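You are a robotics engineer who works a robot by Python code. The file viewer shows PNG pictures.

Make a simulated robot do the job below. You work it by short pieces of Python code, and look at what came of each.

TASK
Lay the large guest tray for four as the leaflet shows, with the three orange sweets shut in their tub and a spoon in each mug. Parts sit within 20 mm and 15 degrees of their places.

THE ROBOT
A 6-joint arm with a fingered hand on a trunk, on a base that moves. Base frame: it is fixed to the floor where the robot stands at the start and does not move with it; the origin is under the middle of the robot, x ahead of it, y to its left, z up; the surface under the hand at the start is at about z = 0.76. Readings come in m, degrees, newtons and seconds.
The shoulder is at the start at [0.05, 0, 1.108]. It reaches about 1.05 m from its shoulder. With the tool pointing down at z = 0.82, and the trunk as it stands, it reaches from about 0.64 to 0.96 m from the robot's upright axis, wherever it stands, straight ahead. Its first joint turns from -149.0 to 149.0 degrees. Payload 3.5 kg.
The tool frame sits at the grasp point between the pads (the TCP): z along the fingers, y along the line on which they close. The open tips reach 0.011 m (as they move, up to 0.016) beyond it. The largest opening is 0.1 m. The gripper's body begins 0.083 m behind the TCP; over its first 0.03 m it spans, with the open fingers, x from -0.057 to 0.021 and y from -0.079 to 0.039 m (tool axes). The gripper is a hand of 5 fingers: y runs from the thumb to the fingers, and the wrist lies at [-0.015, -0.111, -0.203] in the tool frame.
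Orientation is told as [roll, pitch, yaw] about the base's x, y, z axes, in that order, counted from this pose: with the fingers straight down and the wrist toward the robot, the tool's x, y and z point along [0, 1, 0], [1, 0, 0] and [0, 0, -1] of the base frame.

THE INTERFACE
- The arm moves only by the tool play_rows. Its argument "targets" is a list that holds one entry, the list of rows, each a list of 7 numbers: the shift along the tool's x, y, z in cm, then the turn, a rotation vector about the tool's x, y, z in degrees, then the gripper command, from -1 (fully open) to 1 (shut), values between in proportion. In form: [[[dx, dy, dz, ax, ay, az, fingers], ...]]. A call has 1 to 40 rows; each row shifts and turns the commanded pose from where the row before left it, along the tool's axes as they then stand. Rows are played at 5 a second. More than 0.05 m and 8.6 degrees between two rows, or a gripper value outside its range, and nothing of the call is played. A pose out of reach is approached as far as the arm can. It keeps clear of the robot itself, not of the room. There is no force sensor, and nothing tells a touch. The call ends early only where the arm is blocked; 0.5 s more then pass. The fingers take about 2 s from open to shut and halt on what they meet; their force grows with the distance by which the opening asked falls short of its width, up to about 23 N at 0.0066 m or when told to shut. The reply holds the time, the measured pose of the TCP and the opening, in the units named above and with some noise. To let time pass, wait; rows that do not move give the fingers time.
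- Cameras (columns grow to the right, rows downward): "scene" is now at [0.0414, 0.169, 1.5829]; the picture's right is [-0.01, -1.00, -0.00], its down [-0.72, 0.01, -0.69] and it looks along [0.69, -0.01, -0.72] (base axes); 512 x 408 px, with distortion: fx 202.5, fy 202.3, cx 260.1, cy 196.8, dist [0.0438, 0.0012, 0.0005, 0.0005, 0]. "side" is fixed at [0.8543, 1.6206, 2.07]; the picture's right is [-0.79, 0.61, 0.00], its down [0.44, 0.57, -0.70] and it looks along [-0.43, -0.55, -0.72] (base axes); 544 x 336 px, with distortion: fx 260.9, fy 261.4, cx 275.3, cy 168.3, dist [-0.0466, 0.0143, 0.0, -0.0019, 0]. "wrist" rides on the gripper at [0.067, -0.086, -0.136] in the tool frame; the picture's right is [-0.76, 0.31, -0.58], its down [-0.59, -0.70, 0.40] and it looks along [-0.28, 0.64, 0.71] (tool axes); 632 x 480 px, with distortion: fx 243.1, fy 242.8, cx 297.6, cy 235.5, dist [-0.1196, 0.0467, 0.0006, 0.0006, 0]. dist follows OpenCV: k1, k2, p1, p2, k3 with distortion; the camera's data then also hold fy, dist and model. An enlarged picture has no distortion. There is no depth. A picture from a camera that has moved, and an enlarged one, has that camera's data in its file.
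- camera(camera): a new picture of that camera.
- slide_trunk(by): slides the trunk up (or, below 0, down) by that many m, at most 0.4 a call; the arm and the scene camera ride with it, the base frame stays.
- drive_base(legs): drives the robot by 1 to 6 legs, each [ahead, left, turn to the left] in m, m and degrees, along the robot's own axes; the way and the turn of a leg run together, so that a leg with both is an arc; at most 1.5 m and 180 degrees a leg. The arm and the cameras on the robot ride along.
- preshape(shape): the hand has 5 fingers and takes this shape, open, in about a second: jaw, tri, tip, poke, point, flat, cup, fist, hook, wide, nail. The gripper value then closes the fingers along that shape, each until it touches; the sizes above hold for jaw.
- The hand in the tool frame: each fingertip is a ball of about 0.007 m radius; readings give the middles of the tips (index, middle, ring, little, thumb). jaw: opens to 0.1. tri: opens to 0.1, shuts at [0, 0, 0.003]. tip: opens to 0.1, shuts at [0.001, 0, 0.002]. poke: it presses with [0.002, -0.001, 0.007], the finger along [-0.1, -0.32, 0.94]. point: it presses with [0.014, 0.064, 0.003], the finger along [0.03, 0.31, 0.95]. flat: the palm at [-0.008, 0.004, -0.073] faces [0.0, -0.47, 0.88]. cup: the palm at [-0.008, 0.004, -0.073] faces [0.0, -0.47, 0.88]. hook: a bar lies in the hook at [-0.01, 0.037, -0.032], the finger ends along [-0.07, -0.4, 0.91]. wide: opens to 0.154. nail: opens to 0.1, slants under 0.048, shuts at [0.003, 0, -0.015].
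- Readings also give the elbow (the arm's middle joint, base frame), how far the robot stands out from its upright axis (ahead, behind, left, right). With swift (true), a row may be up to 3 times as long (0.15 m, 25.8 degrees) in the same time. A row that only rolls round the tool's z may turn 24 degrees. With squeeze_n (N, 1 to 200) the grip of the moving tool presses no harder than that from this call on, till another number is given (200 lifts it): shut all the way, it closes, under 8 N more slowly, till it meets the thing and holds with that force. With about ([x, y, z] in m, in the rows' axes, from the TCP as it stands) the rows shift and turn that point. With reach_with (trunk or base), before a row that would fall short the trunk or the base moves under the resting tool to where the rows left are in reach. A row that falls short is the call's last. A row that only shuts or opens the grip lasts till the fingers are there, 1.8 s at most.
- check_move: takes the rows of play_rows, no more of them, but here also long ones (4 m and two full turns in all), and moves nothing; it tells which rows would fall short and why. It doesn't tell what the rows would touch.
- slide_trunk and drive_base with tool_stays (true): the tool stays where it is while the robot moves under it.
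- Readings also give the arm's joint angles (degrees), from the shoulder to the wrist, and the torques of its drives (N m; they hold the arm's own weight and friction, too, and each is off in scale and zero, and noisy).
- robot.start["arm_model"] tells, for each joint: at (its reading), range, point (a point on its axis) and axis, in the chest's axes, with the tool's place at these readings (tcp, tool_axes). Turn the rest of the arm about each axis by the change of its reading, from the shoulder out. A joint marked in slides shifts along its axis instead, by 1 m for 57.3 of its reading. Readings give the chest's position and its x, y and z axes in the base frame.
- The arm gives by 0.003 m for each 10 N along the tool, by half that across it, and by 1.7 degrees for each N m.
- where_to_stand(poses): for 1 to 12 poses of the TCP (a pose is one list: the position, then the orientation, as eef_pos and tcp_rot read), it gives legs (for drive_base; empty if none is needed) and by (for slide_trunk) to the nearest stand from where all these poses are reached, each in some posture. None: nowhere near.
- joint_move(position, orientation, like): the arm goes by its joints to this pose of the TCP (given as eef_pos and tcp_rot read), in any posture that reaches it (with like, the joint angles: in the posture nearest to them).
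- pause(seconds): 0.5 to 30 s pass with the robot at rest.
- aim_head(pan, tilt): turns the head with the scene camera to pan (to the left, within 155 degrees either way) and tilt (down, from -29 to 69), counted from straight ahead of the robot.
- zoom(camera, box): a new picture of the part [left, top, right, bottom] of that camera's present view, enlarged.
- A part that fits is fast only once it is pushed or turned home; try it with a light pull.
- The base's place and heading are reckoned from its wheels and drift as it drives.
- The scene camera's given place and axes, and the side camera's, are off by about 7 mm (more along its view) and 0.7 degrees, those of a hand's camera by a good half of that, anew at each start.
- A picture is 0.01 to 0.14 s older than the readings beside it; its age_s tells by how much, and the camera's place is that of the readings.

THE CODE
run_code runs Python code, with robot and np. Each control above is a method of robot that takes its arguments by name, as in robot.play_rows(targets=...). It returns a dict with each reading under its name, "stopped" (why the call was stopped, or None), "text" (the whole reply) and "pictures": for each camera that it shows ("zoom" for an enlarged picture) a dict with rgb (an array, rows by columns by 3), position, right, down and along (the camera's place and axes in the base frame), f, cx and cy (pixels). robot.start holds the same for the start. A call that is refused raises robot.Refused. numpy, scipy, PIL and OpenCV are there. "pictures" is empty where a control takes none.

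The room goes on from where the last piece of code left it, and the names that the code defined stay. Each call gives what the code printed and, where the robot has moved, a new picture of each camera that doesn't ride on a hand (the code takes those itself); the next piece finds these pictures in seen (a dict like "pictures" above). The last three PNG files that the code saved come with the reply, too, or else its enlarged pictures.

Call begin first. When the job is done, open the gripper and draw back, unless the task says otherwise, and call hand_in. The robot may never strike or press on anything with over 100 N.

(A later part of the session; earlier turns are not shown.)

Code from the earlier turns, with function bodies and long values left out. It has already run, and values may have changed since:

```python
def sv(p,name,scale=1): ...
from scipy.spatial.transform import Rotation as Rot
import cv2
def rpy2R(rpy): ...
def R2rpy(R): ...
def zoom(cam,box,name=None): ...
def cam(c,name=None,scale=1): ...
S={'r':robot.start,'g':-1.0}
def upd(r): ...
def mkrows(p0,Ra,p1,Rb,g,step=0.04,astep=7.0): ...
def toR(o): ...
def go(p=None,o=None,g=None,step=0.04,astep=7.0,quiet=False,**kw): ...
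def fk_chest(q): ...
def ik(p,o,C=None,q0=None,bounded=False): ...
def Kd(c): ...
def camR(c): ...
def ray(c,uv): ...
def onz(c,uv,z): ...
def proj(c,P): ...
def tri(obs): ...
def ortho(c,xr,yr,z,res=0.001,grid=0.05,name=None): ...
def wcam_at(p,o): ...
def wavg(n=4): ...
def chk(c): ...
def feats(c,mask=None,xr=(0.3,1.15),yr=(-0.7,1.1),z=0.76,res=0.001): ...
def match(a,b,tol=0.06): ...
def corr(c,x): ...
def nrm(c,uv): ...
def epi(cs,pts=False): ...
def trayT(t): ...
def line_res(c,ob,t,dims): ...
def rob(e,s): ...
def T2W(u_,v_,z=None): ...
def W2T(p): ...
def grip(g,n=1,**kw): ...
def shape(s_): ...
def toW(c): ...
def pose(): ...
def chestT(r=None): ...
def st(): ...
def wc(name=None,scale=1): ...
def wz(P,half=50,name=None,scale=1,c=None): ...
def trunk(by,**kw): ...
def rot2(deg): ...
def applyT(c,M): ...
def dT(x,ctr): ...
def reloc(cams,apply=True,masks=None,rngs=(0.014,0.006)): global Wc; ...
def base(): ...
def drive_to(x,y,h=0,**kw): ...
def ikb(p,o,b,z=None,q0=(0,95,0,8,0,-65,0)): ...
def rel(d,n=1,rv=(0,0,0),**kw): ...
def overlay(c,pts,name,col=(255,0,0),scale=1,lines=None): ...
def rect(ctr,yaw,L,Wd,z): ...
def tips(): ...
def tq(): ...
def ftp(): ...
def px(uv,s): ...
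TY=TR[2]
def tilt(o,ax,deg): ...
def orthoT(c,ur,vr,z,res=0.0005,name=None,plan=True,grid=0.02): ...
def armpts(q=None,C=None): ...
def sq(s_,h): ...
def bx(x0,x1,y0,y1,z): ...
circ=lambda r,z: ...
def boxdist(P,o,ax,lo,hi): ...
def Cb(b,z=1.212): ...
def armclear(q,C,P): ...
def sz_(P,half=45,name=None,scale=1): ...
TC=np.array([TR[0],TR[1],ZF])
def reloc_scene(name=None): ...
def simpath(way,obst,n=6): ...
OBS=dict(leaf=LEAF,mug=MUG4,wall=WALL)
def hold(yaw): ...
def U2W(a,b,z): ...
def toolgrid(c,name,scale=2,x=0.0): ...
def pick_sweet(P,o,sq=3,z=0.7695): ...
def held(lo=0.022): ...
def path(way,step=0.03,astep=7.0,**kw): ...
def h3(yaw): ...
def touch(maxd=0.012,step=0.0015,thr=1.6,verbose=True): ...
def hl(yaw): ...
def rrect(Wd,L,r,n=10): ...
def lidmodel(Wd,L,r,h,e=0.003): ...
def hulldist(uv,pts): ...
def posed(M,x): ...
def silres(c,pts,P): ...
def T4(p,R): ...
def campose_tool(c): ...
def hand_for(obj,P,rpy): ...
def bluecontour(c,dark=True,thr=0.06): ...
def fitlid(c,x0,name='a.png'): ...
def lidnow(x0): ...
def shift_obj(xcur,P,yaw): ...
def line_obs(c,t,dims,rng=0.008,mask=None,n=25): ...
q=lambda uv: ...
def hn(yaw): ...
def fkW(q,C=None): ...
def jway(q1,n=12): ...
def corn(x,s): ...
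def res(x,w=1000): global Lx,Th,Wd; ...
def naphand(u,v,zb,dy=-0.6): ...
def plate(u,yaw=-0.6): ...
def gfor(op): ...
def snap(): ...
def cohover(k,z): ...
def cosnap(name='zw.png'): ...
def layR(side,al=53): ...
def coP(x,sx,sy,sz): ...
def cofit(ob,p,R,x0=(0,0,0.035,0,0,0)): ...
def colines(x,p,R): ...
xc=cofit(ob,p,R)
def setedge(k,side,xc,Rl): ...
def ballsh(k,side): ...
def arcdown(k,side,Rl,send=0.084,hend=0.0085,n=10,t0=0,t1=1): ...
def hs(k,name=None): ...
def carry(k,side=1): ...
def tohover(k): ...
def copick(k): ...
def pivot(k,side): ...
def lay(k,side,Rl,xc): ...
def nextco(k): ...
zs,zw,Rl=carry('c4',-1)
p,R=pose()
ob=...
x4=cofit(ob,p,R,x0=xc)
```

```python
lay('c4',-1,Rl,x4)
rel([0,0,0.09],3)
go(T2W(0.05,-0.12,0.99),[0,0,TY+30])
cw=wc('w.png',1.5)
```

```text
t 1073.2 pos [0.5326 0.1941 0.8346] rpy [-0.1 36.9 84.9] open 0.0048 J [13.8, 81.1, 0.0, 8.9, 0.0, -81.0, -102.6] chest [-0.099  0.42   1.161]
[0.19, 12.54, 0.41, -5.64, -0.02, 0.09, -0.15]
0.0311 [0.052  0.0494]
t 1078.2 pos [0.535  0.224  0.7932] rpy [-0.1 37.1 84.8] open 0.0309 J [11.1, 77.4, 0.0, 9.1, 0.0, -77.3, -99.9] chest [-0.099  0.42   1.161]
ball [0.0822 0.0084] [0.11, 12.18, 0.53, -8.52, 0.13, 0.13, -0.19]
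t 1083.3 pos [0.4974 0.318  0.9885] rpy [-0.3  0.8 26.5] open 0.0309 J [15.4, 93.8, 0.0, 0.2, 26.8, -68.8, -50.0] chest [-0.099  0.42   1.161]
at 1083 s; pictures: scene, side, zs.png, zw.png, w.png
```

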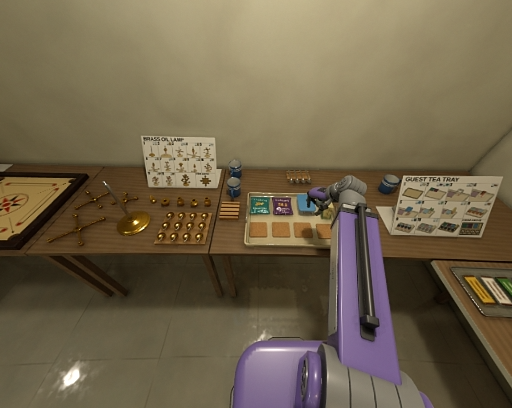

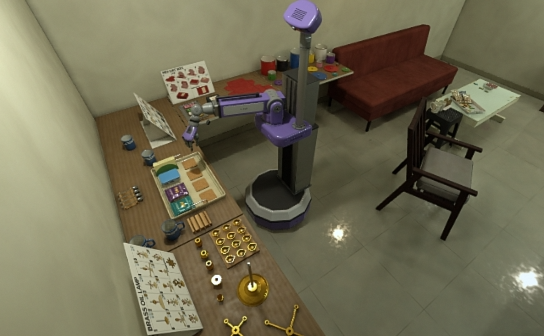

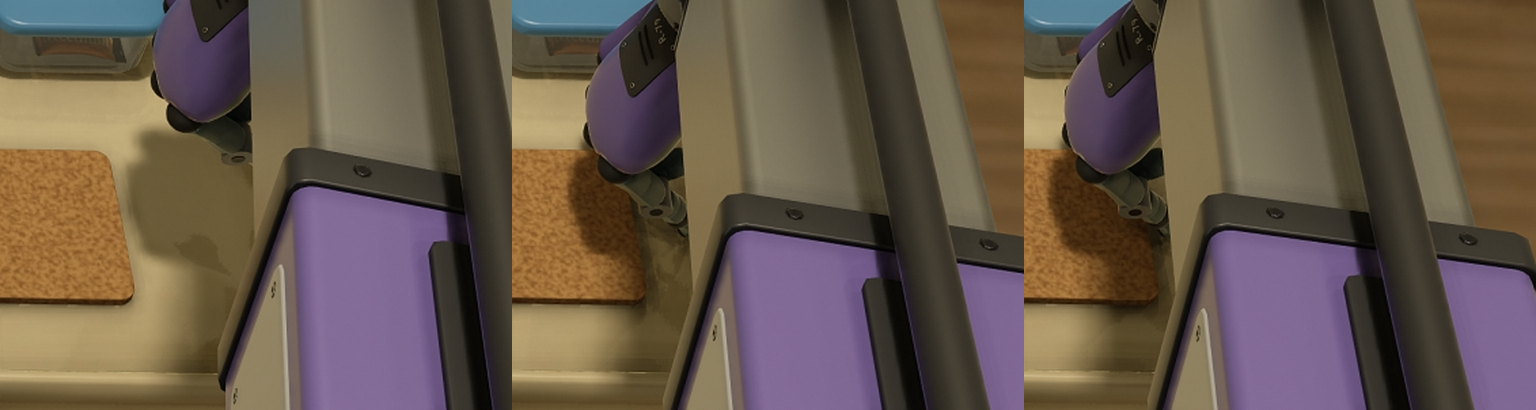

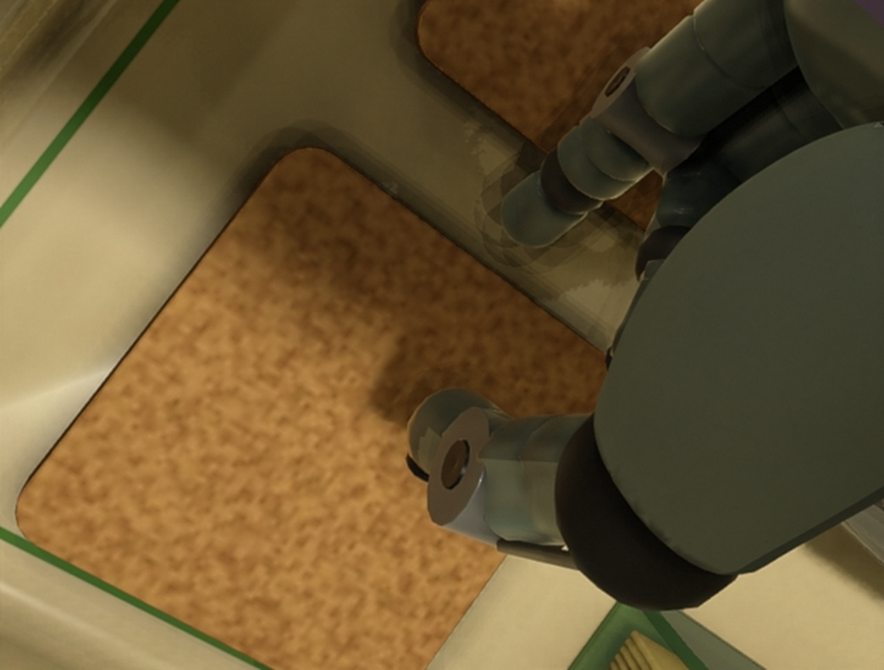

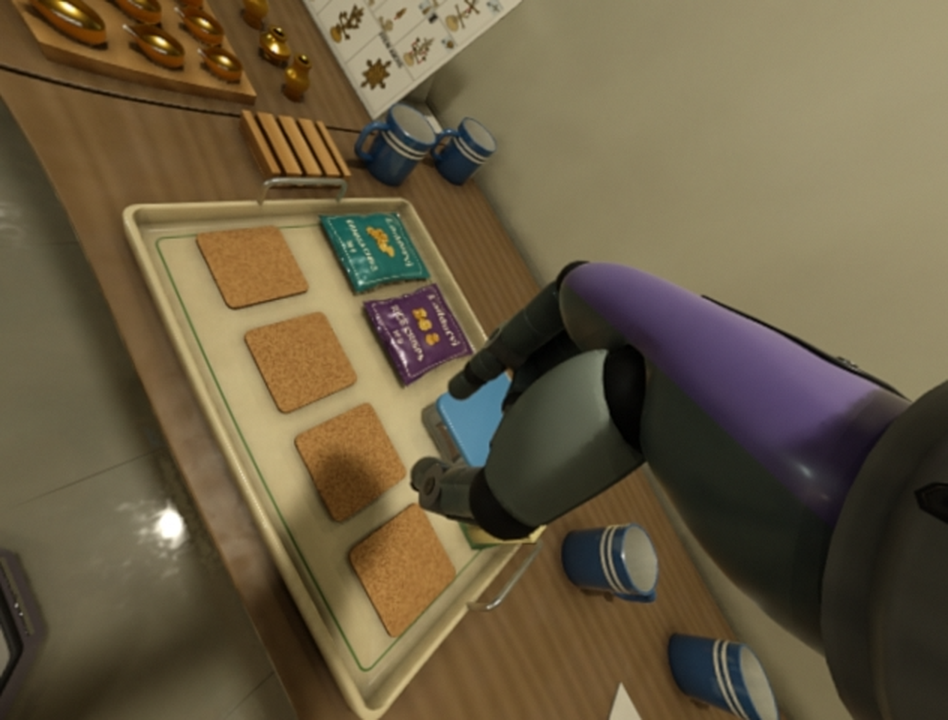

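```python
cs=sz_(TC+np.array([0.05,0,0]),70); cw=wc()
reloc([cs,cw]); cw=wc()
orthoT(cw,(-0.245,0.245),(-0.175,0.175),0.773,0.0005,'o.png')
zC=sz_(np.array([0.90,0.67,0.81]),20,'zC.png',2)
zA=sz_(np.array([0.76,-0.13,0.81]),35,'zA.png',2)
```

```text
reloc [1.18 0.29 0.08] inliers R,L,back,front [9, 13, 4, 33] of 59 med 0.08
at 1083 s; pictures: o.png, zC.png, zA.png
```

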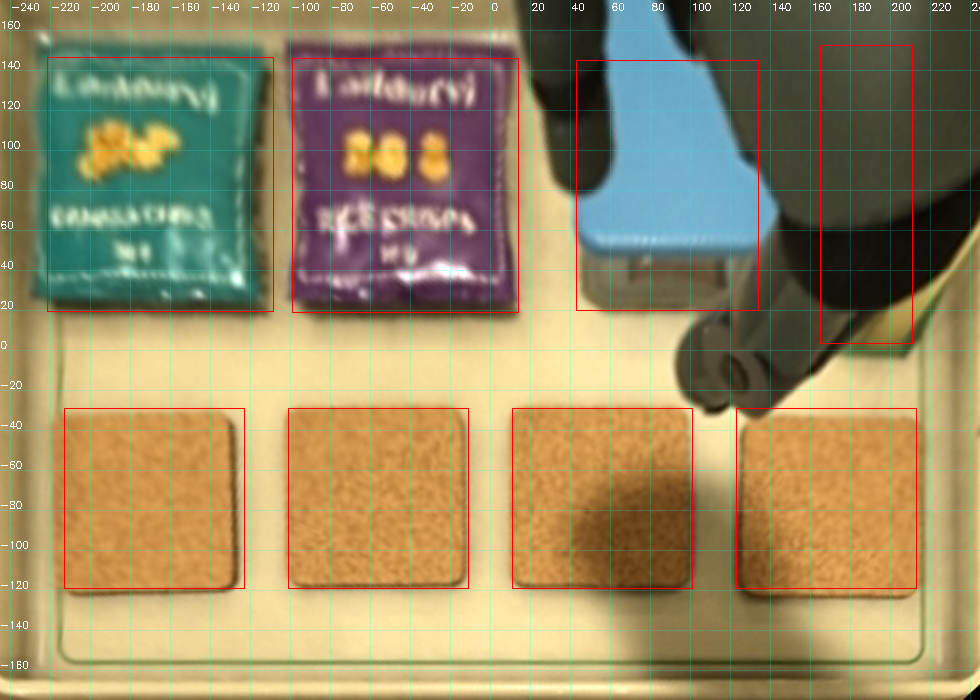

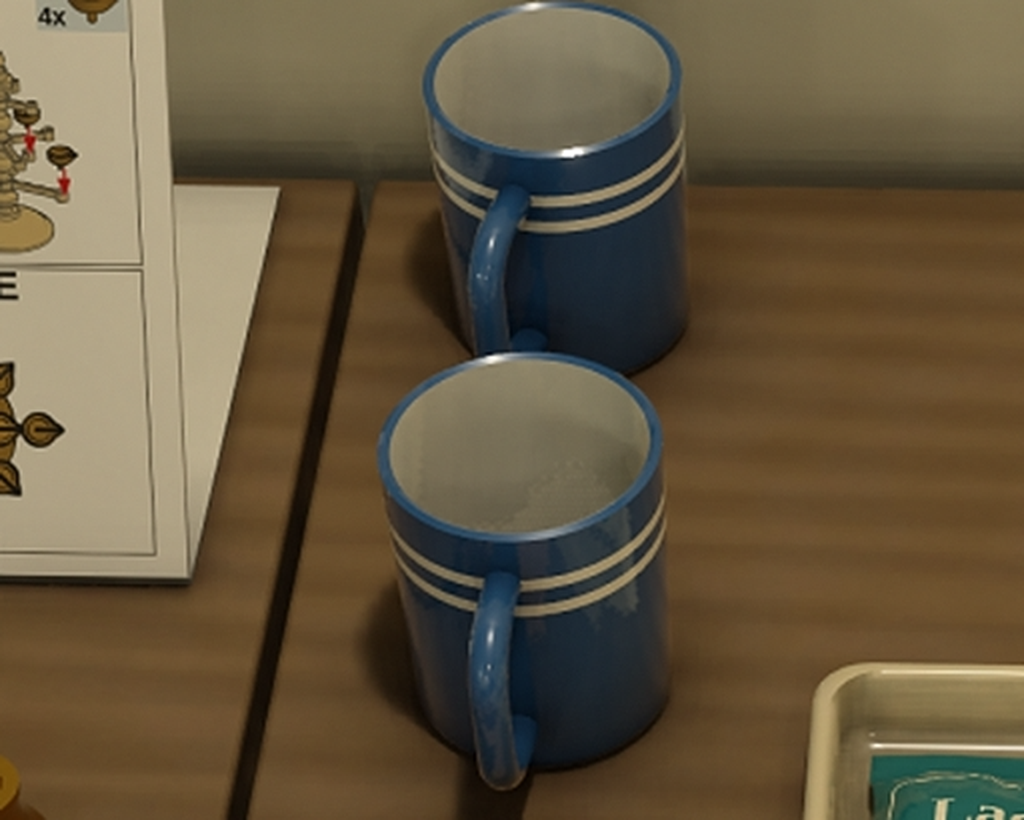

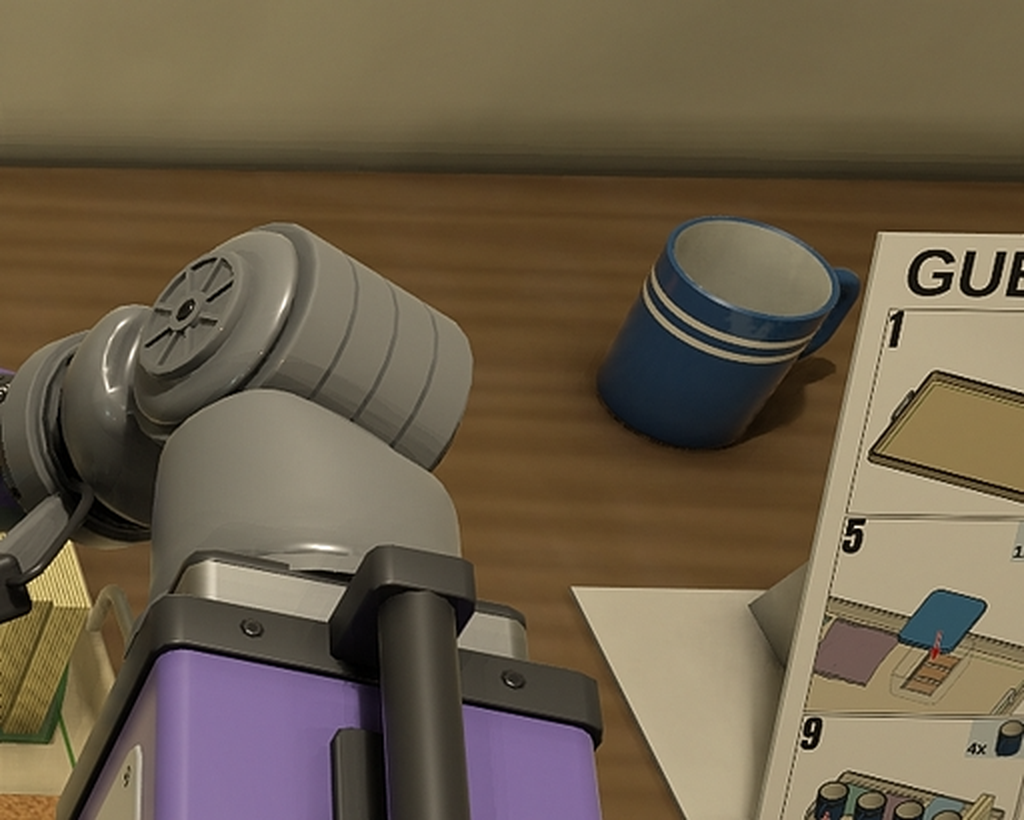

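```python
go([0.58,0.42,1.0],[0,0,60])
shape('tri')
drive_to(0.04,0.60,-5); st()
go([0.62,0.50,0.98],[0,0,TY+60])
cs=sz_(TC+np.array([0.05,0,0]),80,'z.png',1.5); cw=wc()
reloc([cs,cw])
print(ik(np.array([0.845,0.675,0.83]),rpy2R([0,0,85])),ik(T2W(-0.168,-0.074,0.90),rpy2R([0,0,85])))
go([0.83,0.67,0.95],[0,0,TY+70])
cw=wc('w.png',1.5)
```

```text
t 1084.8 pos [0.5807 0.4211 1.0007] rpy [ 0.  -0.2 59.7] open 0.0309 J [5.9, 94.0, 0.0, 6.6, 34.9, -80.9, -71.1] chest [-0.098  0.419  1.161]
base [0.045 0.609] [0.0481, 0.6126, -5.1]
t 1087.7 pos [0.7241 0.6054 1.    ] rpy [-0.1  0.1 59.8] open 0.1 J [5.9, 94.0, 0.0, 6.6, 34.7, -81.0, -71.0] chest [0.044 0.606 1.163]
t 1089.1 pos [0.6187 0.4983 0.981 ] rpy [-0.2  0.1 55. ] open 0.1 J [19.2, 92.4, 0.0, 2.0, 36.2, -84.6, -79.1] chest [0.046 0.605 1.162]
reloc [-2.28 -3.63 -0.14] inliers R,L,back,front [0, 14, 5, 22] of 41 med 0.23
(array([ -1.3,  80.3,   0. ,  16.5,  37.5, -80.9, -94.1]), np.True_) (array([  16.5,   83.2,    0. ,    1.6,   35.6,  -93.8, -106.5]), np.True_)
t 1091.5 pos [0.8317 0.6703 0.9507] rpy [ 0.3 -0.1 64.7] open 0.1 J [-1.0, 89.3, 0.0, 12.9, 35.2, -76.4, -72.2] chest [0.044 0.603 1.162]
at 1092 s; pictures: scene, side, z.png, w.png
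```

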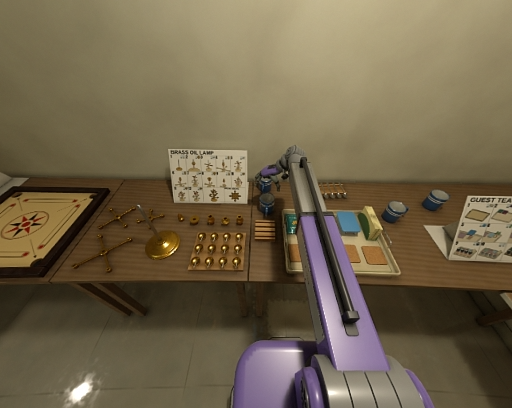

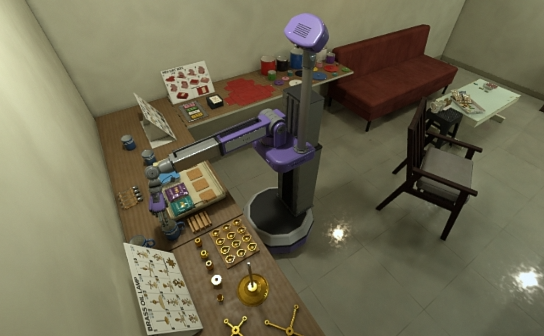

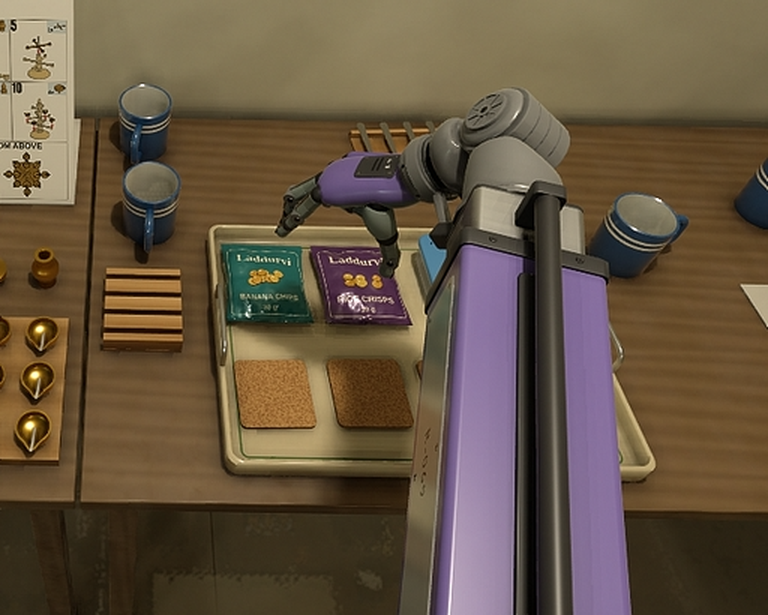

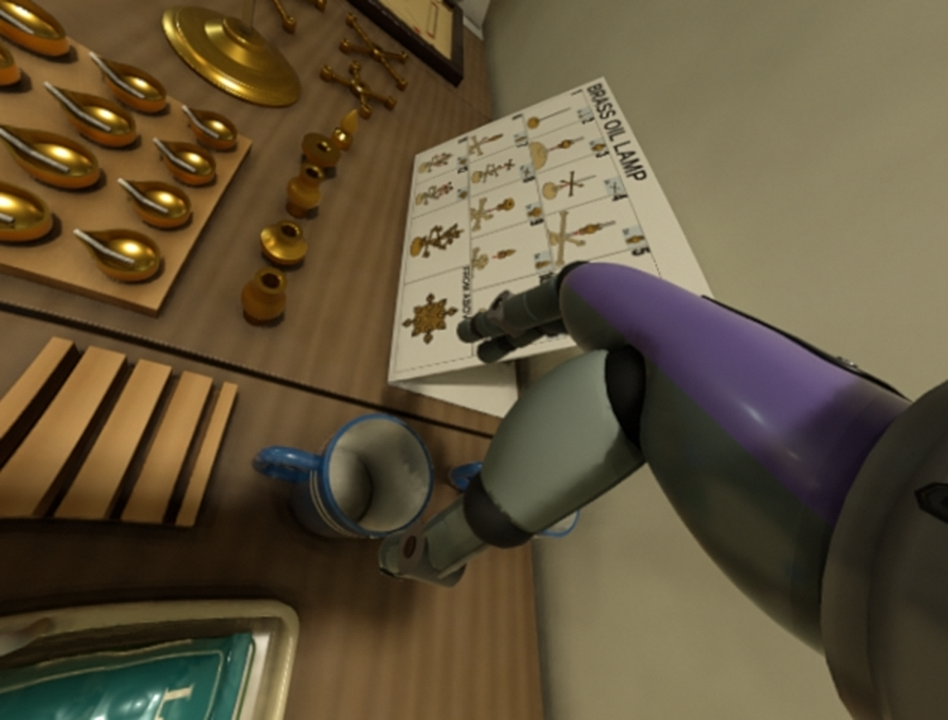

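```python
zw=wz(np.array([0.83,0.675,0.84]),60,'zw.png',1.6)
zs=sz_(np.array([0.83,0.675,0.82]),16,'zs.png',2)
rows=[]
for z in (0.850,0.856):
    rows.append(np.hstack([ortho(c,(0.745,0.895),(0.615,0.735),z,0.0003,0.01) for c in (zw,zs)]))
sv(np.clip(np.vstack(rows)*1.3,0,255).astype(np.uint8),'o.png')
```

```text
at 1092 s; pictures: zw.png, zs.png, o.png
```

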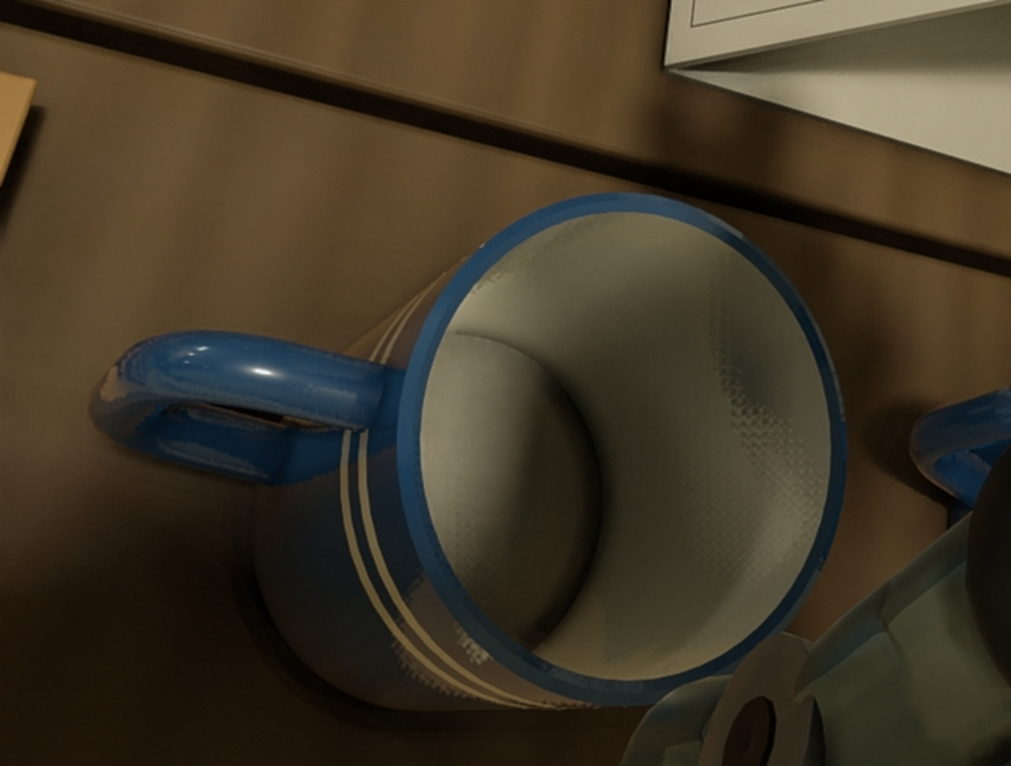

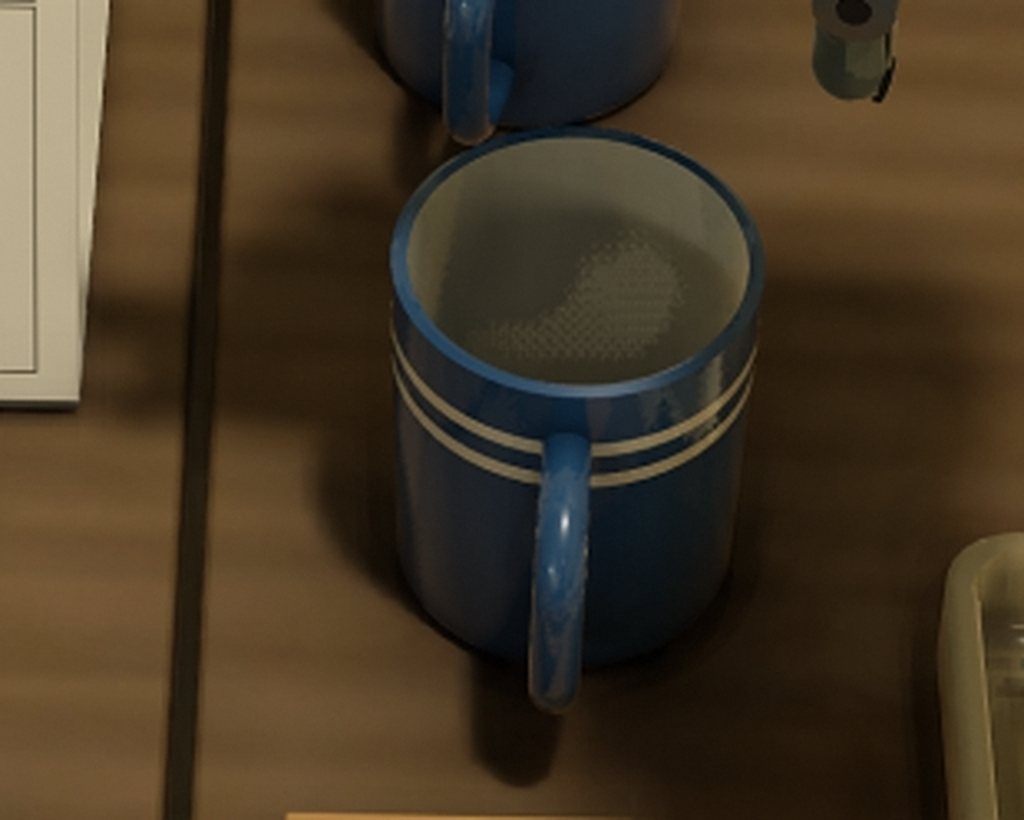

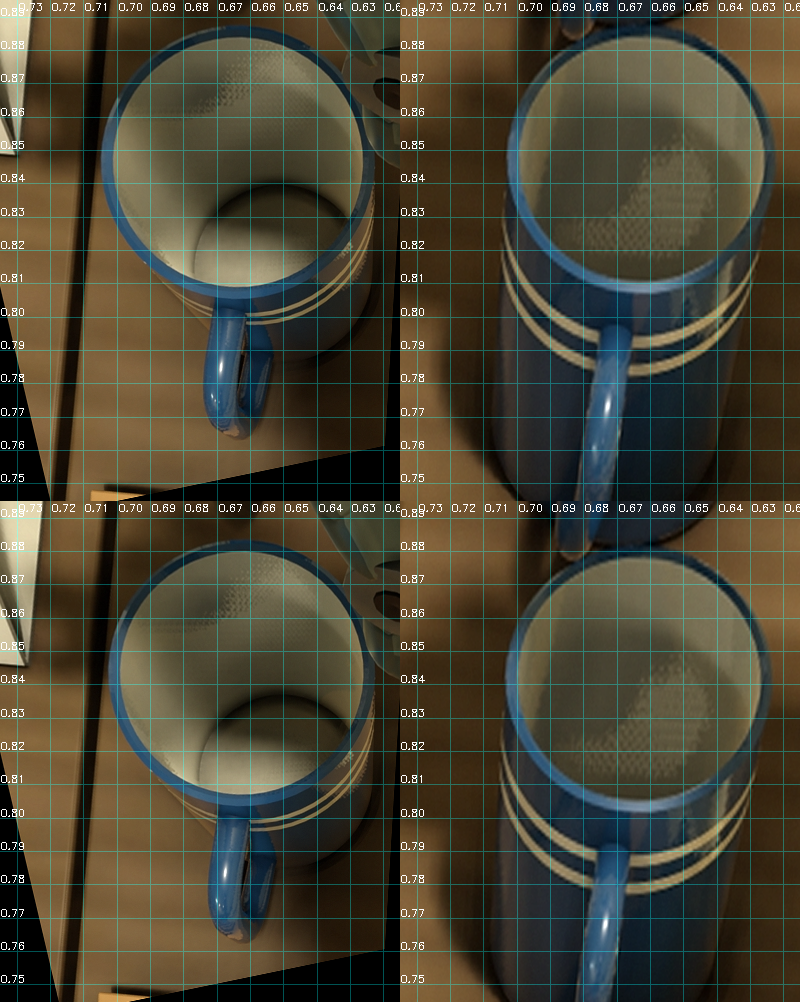

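```python
def circ(ctr,r,z,n=48): 
    a=np.linspace(0,2*np.pi,n,endpoint=False); return np.c_[ctr[0]+r*np.cos(a),ctr[1]+r*np.sin(a),np.full(n,z)]
HP=np.array([(0.040,0.077),(0.060,0.077),(0.070,0.072),(0.074,0.062),(0.073,0.040),(0.066,0.028),(0.040,0.019)])
def mugl(ctr,az,z0=0.760):
    a=np.radians(az); return [circ(ctr,0.04,z0+0.0945),circ(ctr,0.04,z0),np.array([[ctr[0]+r*np.cos(a),ctr[1]+r*np.sin(a),z0+h] for r,h in HP])]
def haz(c,uv,ctr,r):
    a=onz(c,uv,0.90); b=onz(c,uv,0.76); ts=np.linspace(0,1,2000); P=a+(b-a)*ts[:,None]; d=np.hypot(P[:,0]-ctr[0],P[:,1]-ctr[1])-r
    i=np.where(d[:-1]*d[1:]<0)[0]; return [(round(float(np.degrees(np.arctan2(P[j,1]-ctr[1],P[j,0]-ctr[0]))),1),round(float(P[j,2]),3)) for j in i]
mC=np.array([0.8443,0.663])
print(haz(zs,px((557,640),2),mC,0.076),haz(zs,px((567,445),2),mC,0.043))
print([ (z,np.degrees(np.arctan2(*(onz(zw,px((200,365),1.6),z)[:2]-mC)[::-1])).round(1)) for z in (0.83,0.835,0.84)])
overlay(zs,[],'zs.png',scale=1.6,lines=mugl(mC,172)); overlay(zw,[],'zw.png',scale=1.4,lines=mugl(mC,172));
```

```text
[(171.9, 0.817)] [(171.7, 0.841)]
[(0.83, np.float64(170.8)), (0.835, np.float64(171.9)), (0.84, np.float64(172.9))]
at 1092 s; pictures: zs.png, zw.png
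```

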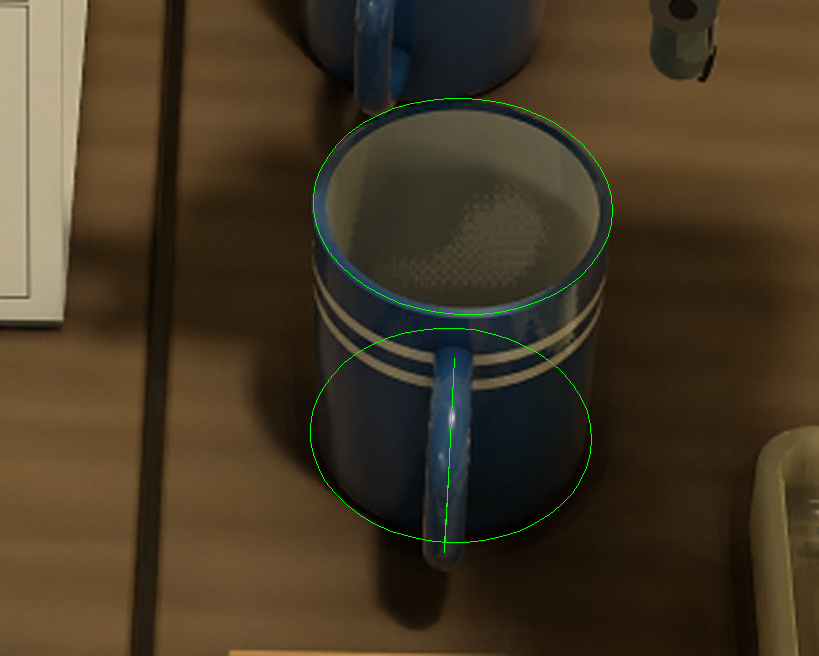

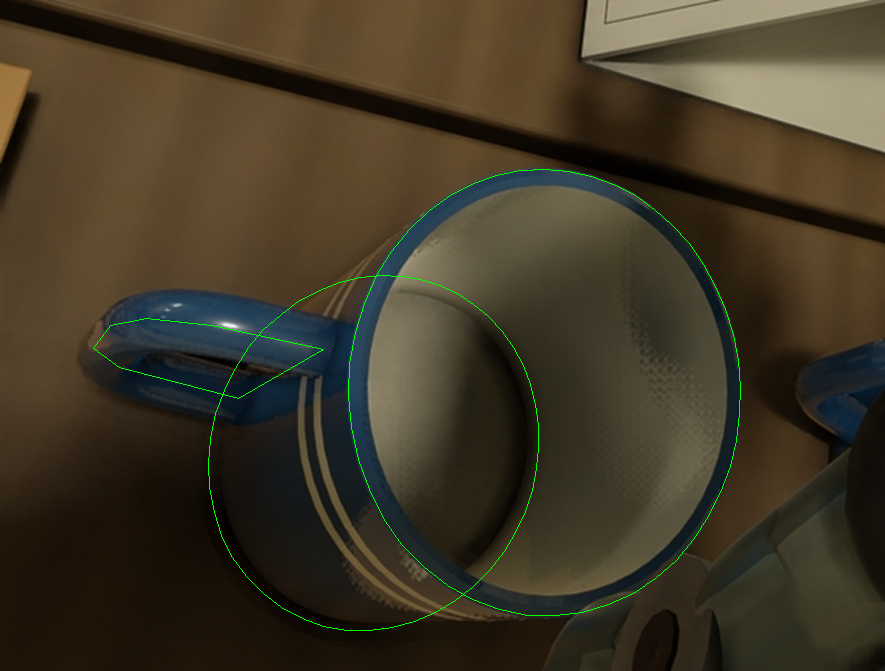

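```python
yg=82
go([*mC,0.89],[0,0,yg],step=0.02); go([*mC,0.837],[0,0,yg],step=0.008); print(S['r']['joint torques'],S['r']['fingertips'])
grip(1,1,squeeze_n=16); grip(1,3); print(S['r']['opening'],S['r']['fingertips'],S['r']['joint torques'])
pg,Rg=pose()
wc('w0.png',1.3)
rel([0,0,0.012],3); upd(robot.pause(seconds=1.5)); st(); print(S['r']['fingertips'],S['r']['joint torques'])
wc('w.png',1.3); zs=sz_(np.array([0.83,0.675,0.83]),20); overlay(zs,[],'zs.png',scale=1.6,lines=mugl(mC,172,0.772));
```

```text
t 1092.8 pos [0.8436 0.6633 0.8877] rpy [ 0.  -0.1 82. ] open 0.1 J [-0.3, 84.7, 0.0, 15.7, 37.3, -83.2, -89.8] chest [0.044 0.603 1.162]
t 1094.7 pos [0.846  0.6623 0.8395] rpy [ 0.  -0.2 81.9] open 0.1 J [-0.3, 81.1, 0.0, 16.2, 37.6, -80.3, -92.1] chest [0.044 0.603 1.162]
[0.62, 14.79, 0.52, -5.16, 0.95, 0.07, -0.13] [[0.0087, 0.0556, -0.0006], [-0.0089, 0.057, 0.004], [-0.0236, -0.0172, -0.0408], [-0.034, -0.0159, -0.049], [0.0009, -0.058, 0.0025]]
0.0788 [[0.009, 0.0505, 0.0015], [-0.009, 0.0447, 0.0042], [-0.0232, -0.0201, -0.0532], [-0.031, -0.0177, -0.0612], [0.0001, -0.0419, 0.0029]] [0.18, 15.08, 0.24, -4.77, 1.02, 0.12, -0.1]
t 1100.2 pos [0.8453 0.6627 0.8511] rpy [ 0.  -0.1 82. ] open 0.0765 J [-0.2, 81.9, 0.0, 16.0, 37.5, -80.9, -91.6] chest [0.045 0.603 1.161]
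[[0.009, 0.0505, 0.0015], [-0.0108, 0.0444, 0.0037], [-0.0231, -0.019, -0.0552], [-0.0317, -0.0164, -0.0618], [0.0001, -0.0419, 0.0029]] [0.07, 16.75, 0.52, -5.79, 1.34, -0.03, -0.06]
at 1100 s; pictures: scene, side, w0.png, w.png, zs.png
```

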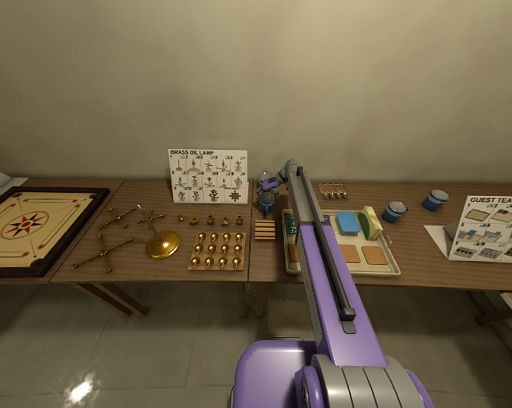

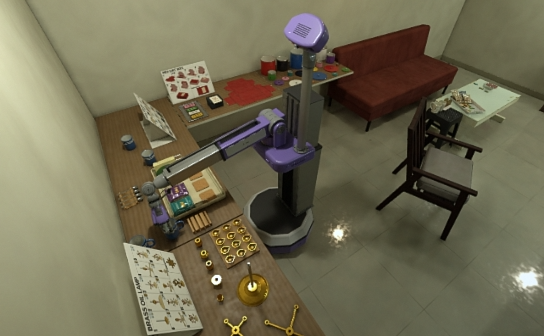

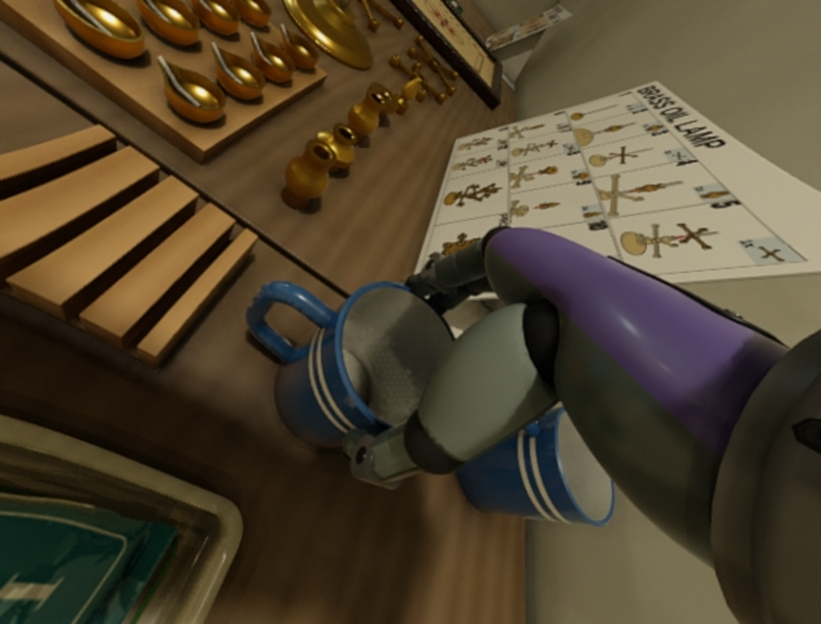

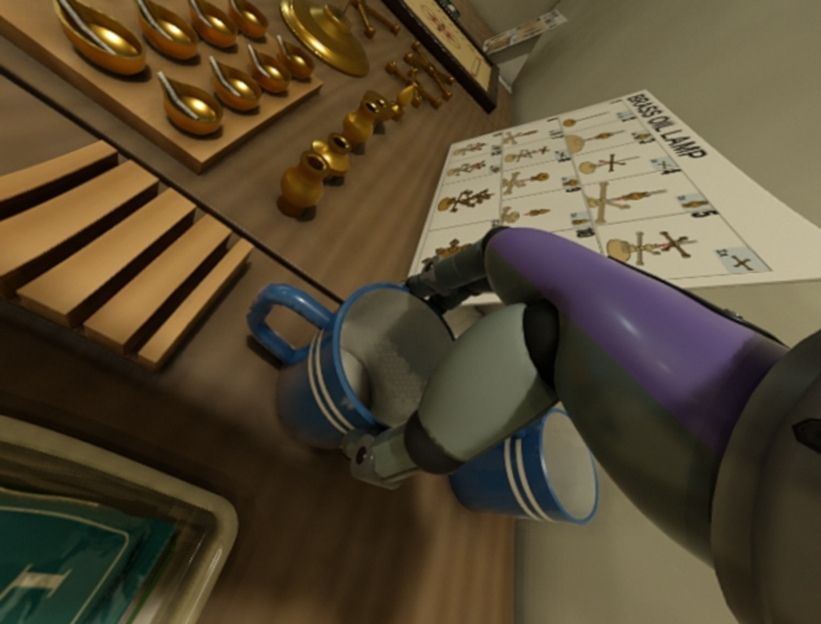

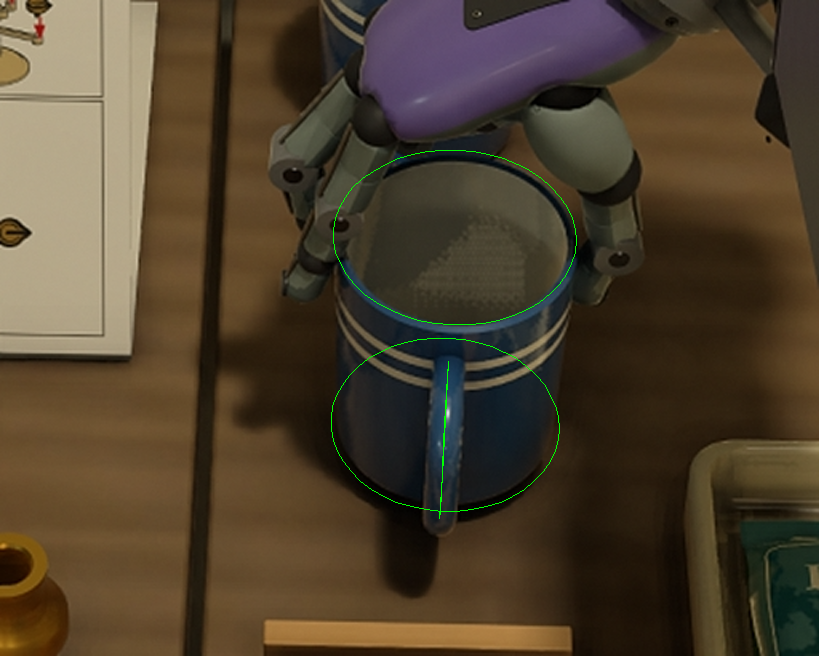

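```python
def mugcrop(): 
    c=cam('wrist'); return c['rgb'][190:390,170:370].copy()
def shift(a,b):
    # shift of the mug in the wrist picture, from its blue pixels
    m=lambda i:((i[...,2].astype(int)-i[...,0])>15).astype(np.float32)
    return np.round(cv2.phaseCorrelate(m(a),m(b))[0],2)
a=mugcrop(); upd(robot.pause(seconds=3)); b=mugcrop(); print('creep px',shift(a,b))
MUGH=np.linalg.inv(T4(pg,Rg))@T4([*mC,0.760],Rot.from_euler('z',172,degrees=True).as_matrix())
def mughand(u,v,zb): 
    M=T4(T2W(u,v,zb),Rot.from_euler('z',180+TY,degrees=True).as_matrix())@np.linalg.inv(MUGH); return M[:3,3],M[:3,:3]
def mugnow():
    M=T4(*pose())@MUGH; return M[:3,3],np.degrees(np.arctan2(M[1,0],M[0,0]))
if np.abs(shift(a,b)).max()<0.6:
    p,R=pose(); p1,R1=mughand(-0.170,-0.075,0.84); p2,_=mughand(-0.170,-0.075,0.785)
    way=[([p[0],p[1],p1[2]],R,0.015),(p1,R1,0.02),(p2,R1,0.012)]
    if simpath([w[:2] for w in way],OBS): path(way)
    c_=mugcrop(); print('creep',shift(a,c_))
    m,az=mugnow(); zs=sz_(m+[0,0,0.03],24); overlay(zs,[],'zs.png',scale=1.6,lines=mugl(m,az,m[2])+[rect(T2W(-0.173,-0.0755,0),TY,0.09,0.09,0.773)])
    cw=wc(); overlay(cw,[],'w.png',scale=1.5,lines=mugl(m,az,m[2])+[rect(T2W(-0.173,-0.0755,0),TY,0.09,0.09,0.773)])
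```

```text
creep px [-0.09 -0.06]
path ok True end q [  16.4   79.4    0.     1.9   35.5  -90.6 -108.7] {'leaf': 0.511, 'mug': 0.65, 'wall': 0.168}
t 1109.2 pos [0.5615 0.5339 0.8633] rpy [ 0.   0.3 85.1] open 0.0777 J [16.3, 79.5, 0.0, 2.0, 35.2, -90.6, -108.8] chest [0.044 0.603 1.161]
creep [ 0.47 -0.97]
at 1109 s; pictures: scene, side, zs.png, w.png
```

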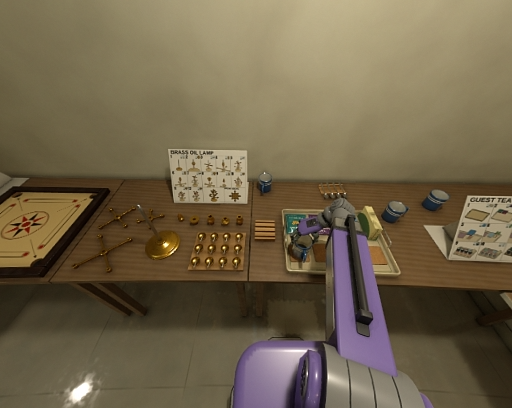

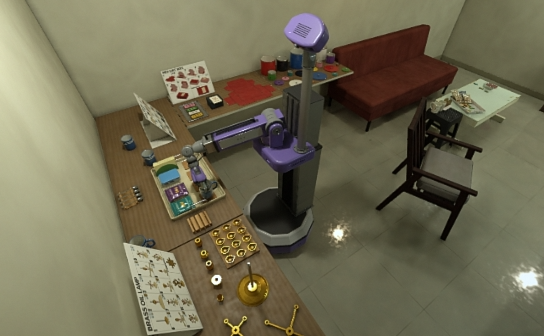

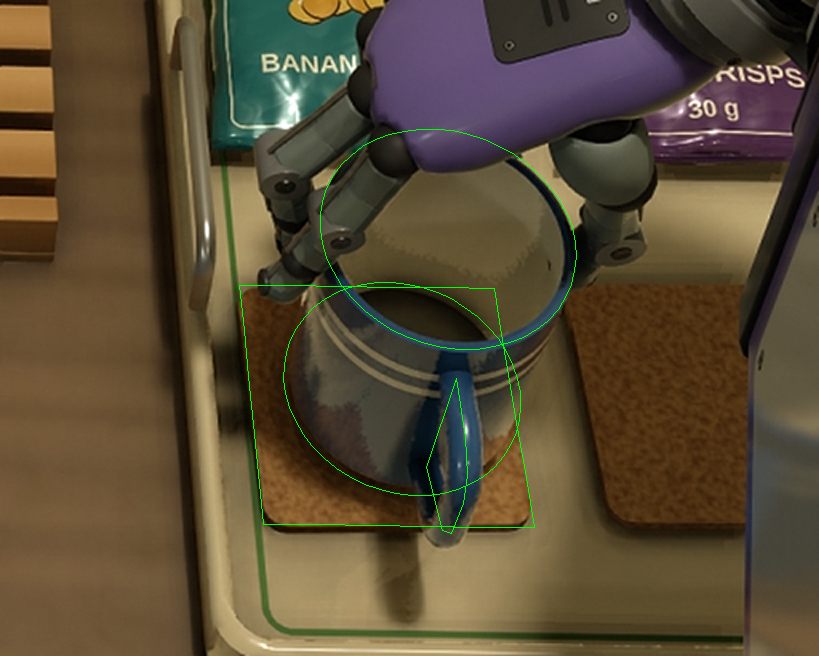

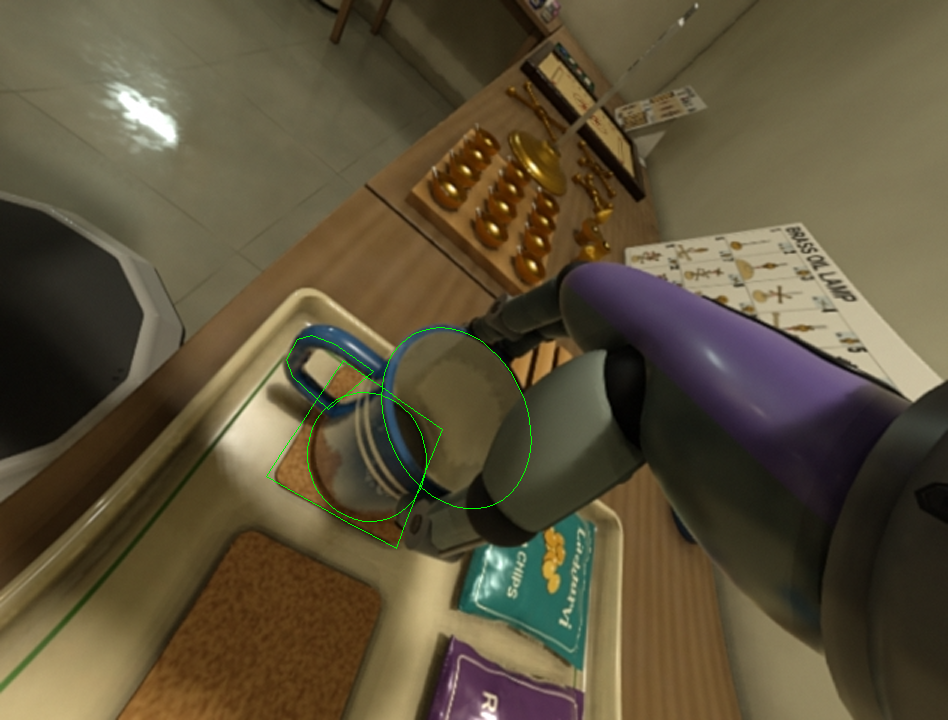

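```python
def setmug(u,v,op=-0.92):
    p2,R1=mughand(u,v,0.778); go(p2,R1,step=0.004)
    ok=touch(0.009,0.0015,1.2); m,az=mugnow(); print('touch',ok,np.round(W2T(m),4),az)
    grip(op,1); grip(op,2); print(S['r']['opening'])
    rel([0,0,0.05],5); rel([0,0,0.04],2)
setmug(-0.170,-0.075,-1)
def checkmug(u,v,name='zs.png'):
    m=T2W(u,v,0.773); zs=sz_(m+[0,0,0.03],24); overlay(zs,[],name,scale=1.6,lines=mugl(m,180+TY,0.773))
    zw=wz(m+[0,0,0.05],90); overlay(zw,[],'zw.png',scale=1.4,lines=mugl(m,180+TY,0.773))
checkmug(-0.168,-0.074)
```

```text
t 1110.1 pos [0.5626 0.5377 0.8571] rpy [-0.1 -0.1 85.2] open 0.0777 J [16.2, 78.7, 0.0, 2.1, 35.7, -90.0, -109.1] chest [0.044 0.603 1.161]
  cmd 0.8556 meas 0.8564 dtq -0.07 tq6 -0.46
  cmd 0.8541 meas 0.8545 dtq -0.48 tq6 -0.39
  cmd 0.8526 meas 0.8532 dtq -0.37 tq6 -0.42
  cmd 0.8511 meas 0.8511 dtq -0.57 tq6 -0.33
  cmd 0.8496 meas 0.8508 dtq -0.68 tq6 -0.11
  cmd 0.8481 meas 0.8511 dtq -2.43 tq6 -0.42
touch True [-0.1719 -0.0742  0.005 ] 175.19999994004996
0.0995
at 1118 s; pictures: scene, side, zs.png, zw.png
```

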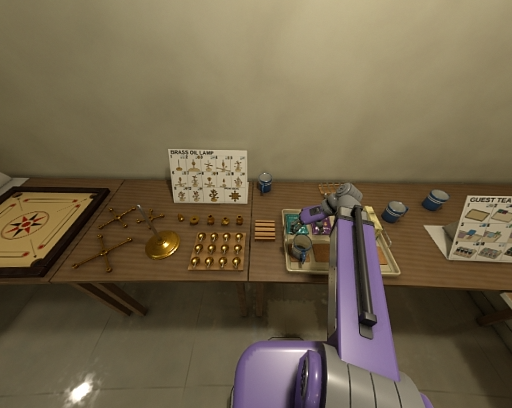

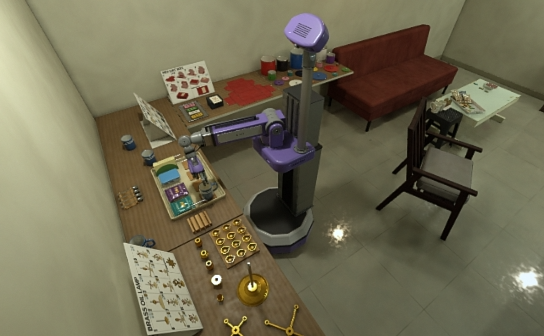

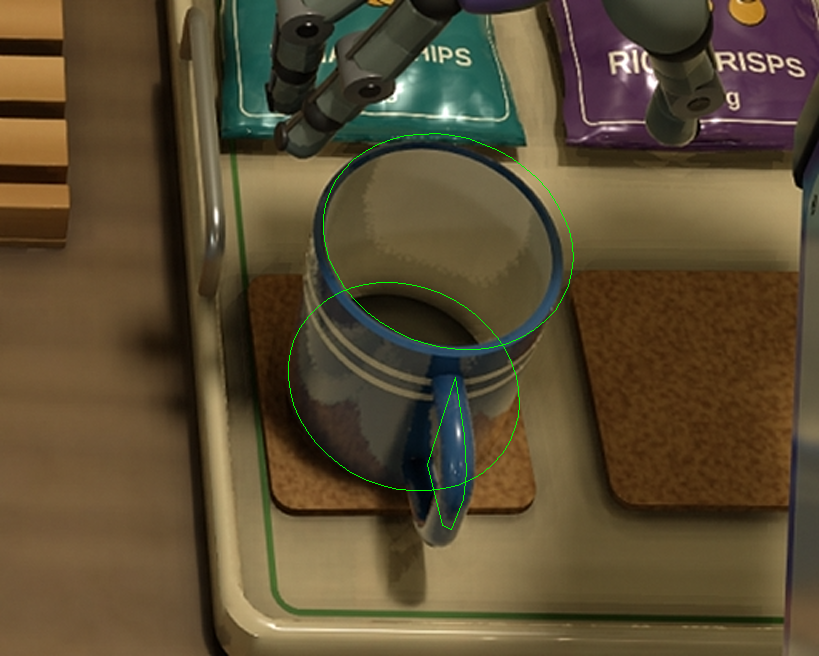

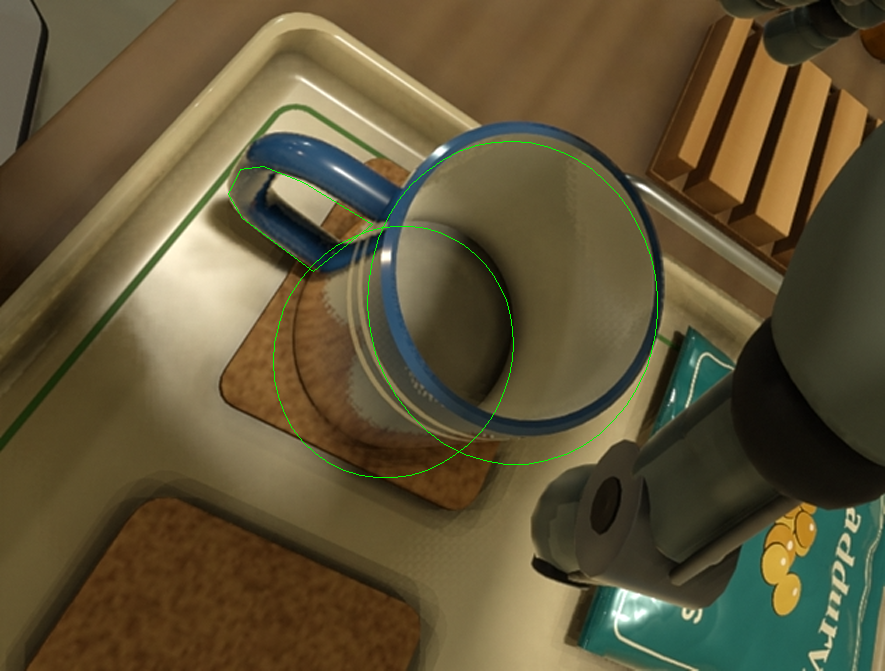

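```python
go([0.68,0.76,1.0],[0,0,80]) if False else None
go([0.70,0.66,0.99],[0,0,80])
drive_to(0.20,0.45,-5); st()
oD=tilt(rpy2R([0,0,78]),'y',-15)
go([0.94,0.62,0.96],oD)
cs=sz_(TC+np.array([0.05,0,0]),100,'z.png',1.5); reloc([cs])
zs=sz_(np.array([0.99,0.67,0.84]),24,'zs.png',2)
cw=wc('w.png',1.5)
```

```text
t 1119.9 pos [0.6985 0.6598 0.9899] rpy [ 0.  -0.1 79.7] open 0.0995 J [0.9, 93.0, 0.0, 7.1, 37.0, -89.1, -84.0] chest [0.043 0.603 1.162]
base [0.202 0.443] [0.2046, 0.4474, -4.5]
t 1121.7 pos [0.8579 0.5026 0.991 ] rpy [-0.1 -0.1 79.7] open 0.0995 J [1.0, 93.1, 0.0, 7.0, 37.0, -89.2, -84.0] chest [0.203 0.446 1.162]
t 1122.8 pos [0.9416 0.62   0.9607] rpy [-14.7   0.3  78. ] open 0.0995 J [-11.0, 90.0, 0.0, 8.8, 32.9, -67.3, -82.8] chest [0.203 0.446 1.162]
reloc [-2.05  3.09  0.31] inliers R,L,back,front [7, 9, 0, 7] of 23 med 0.02
NOT APPLIED
at 1123 s; pictures: scene, side, z.png, zs.png, w.png
```

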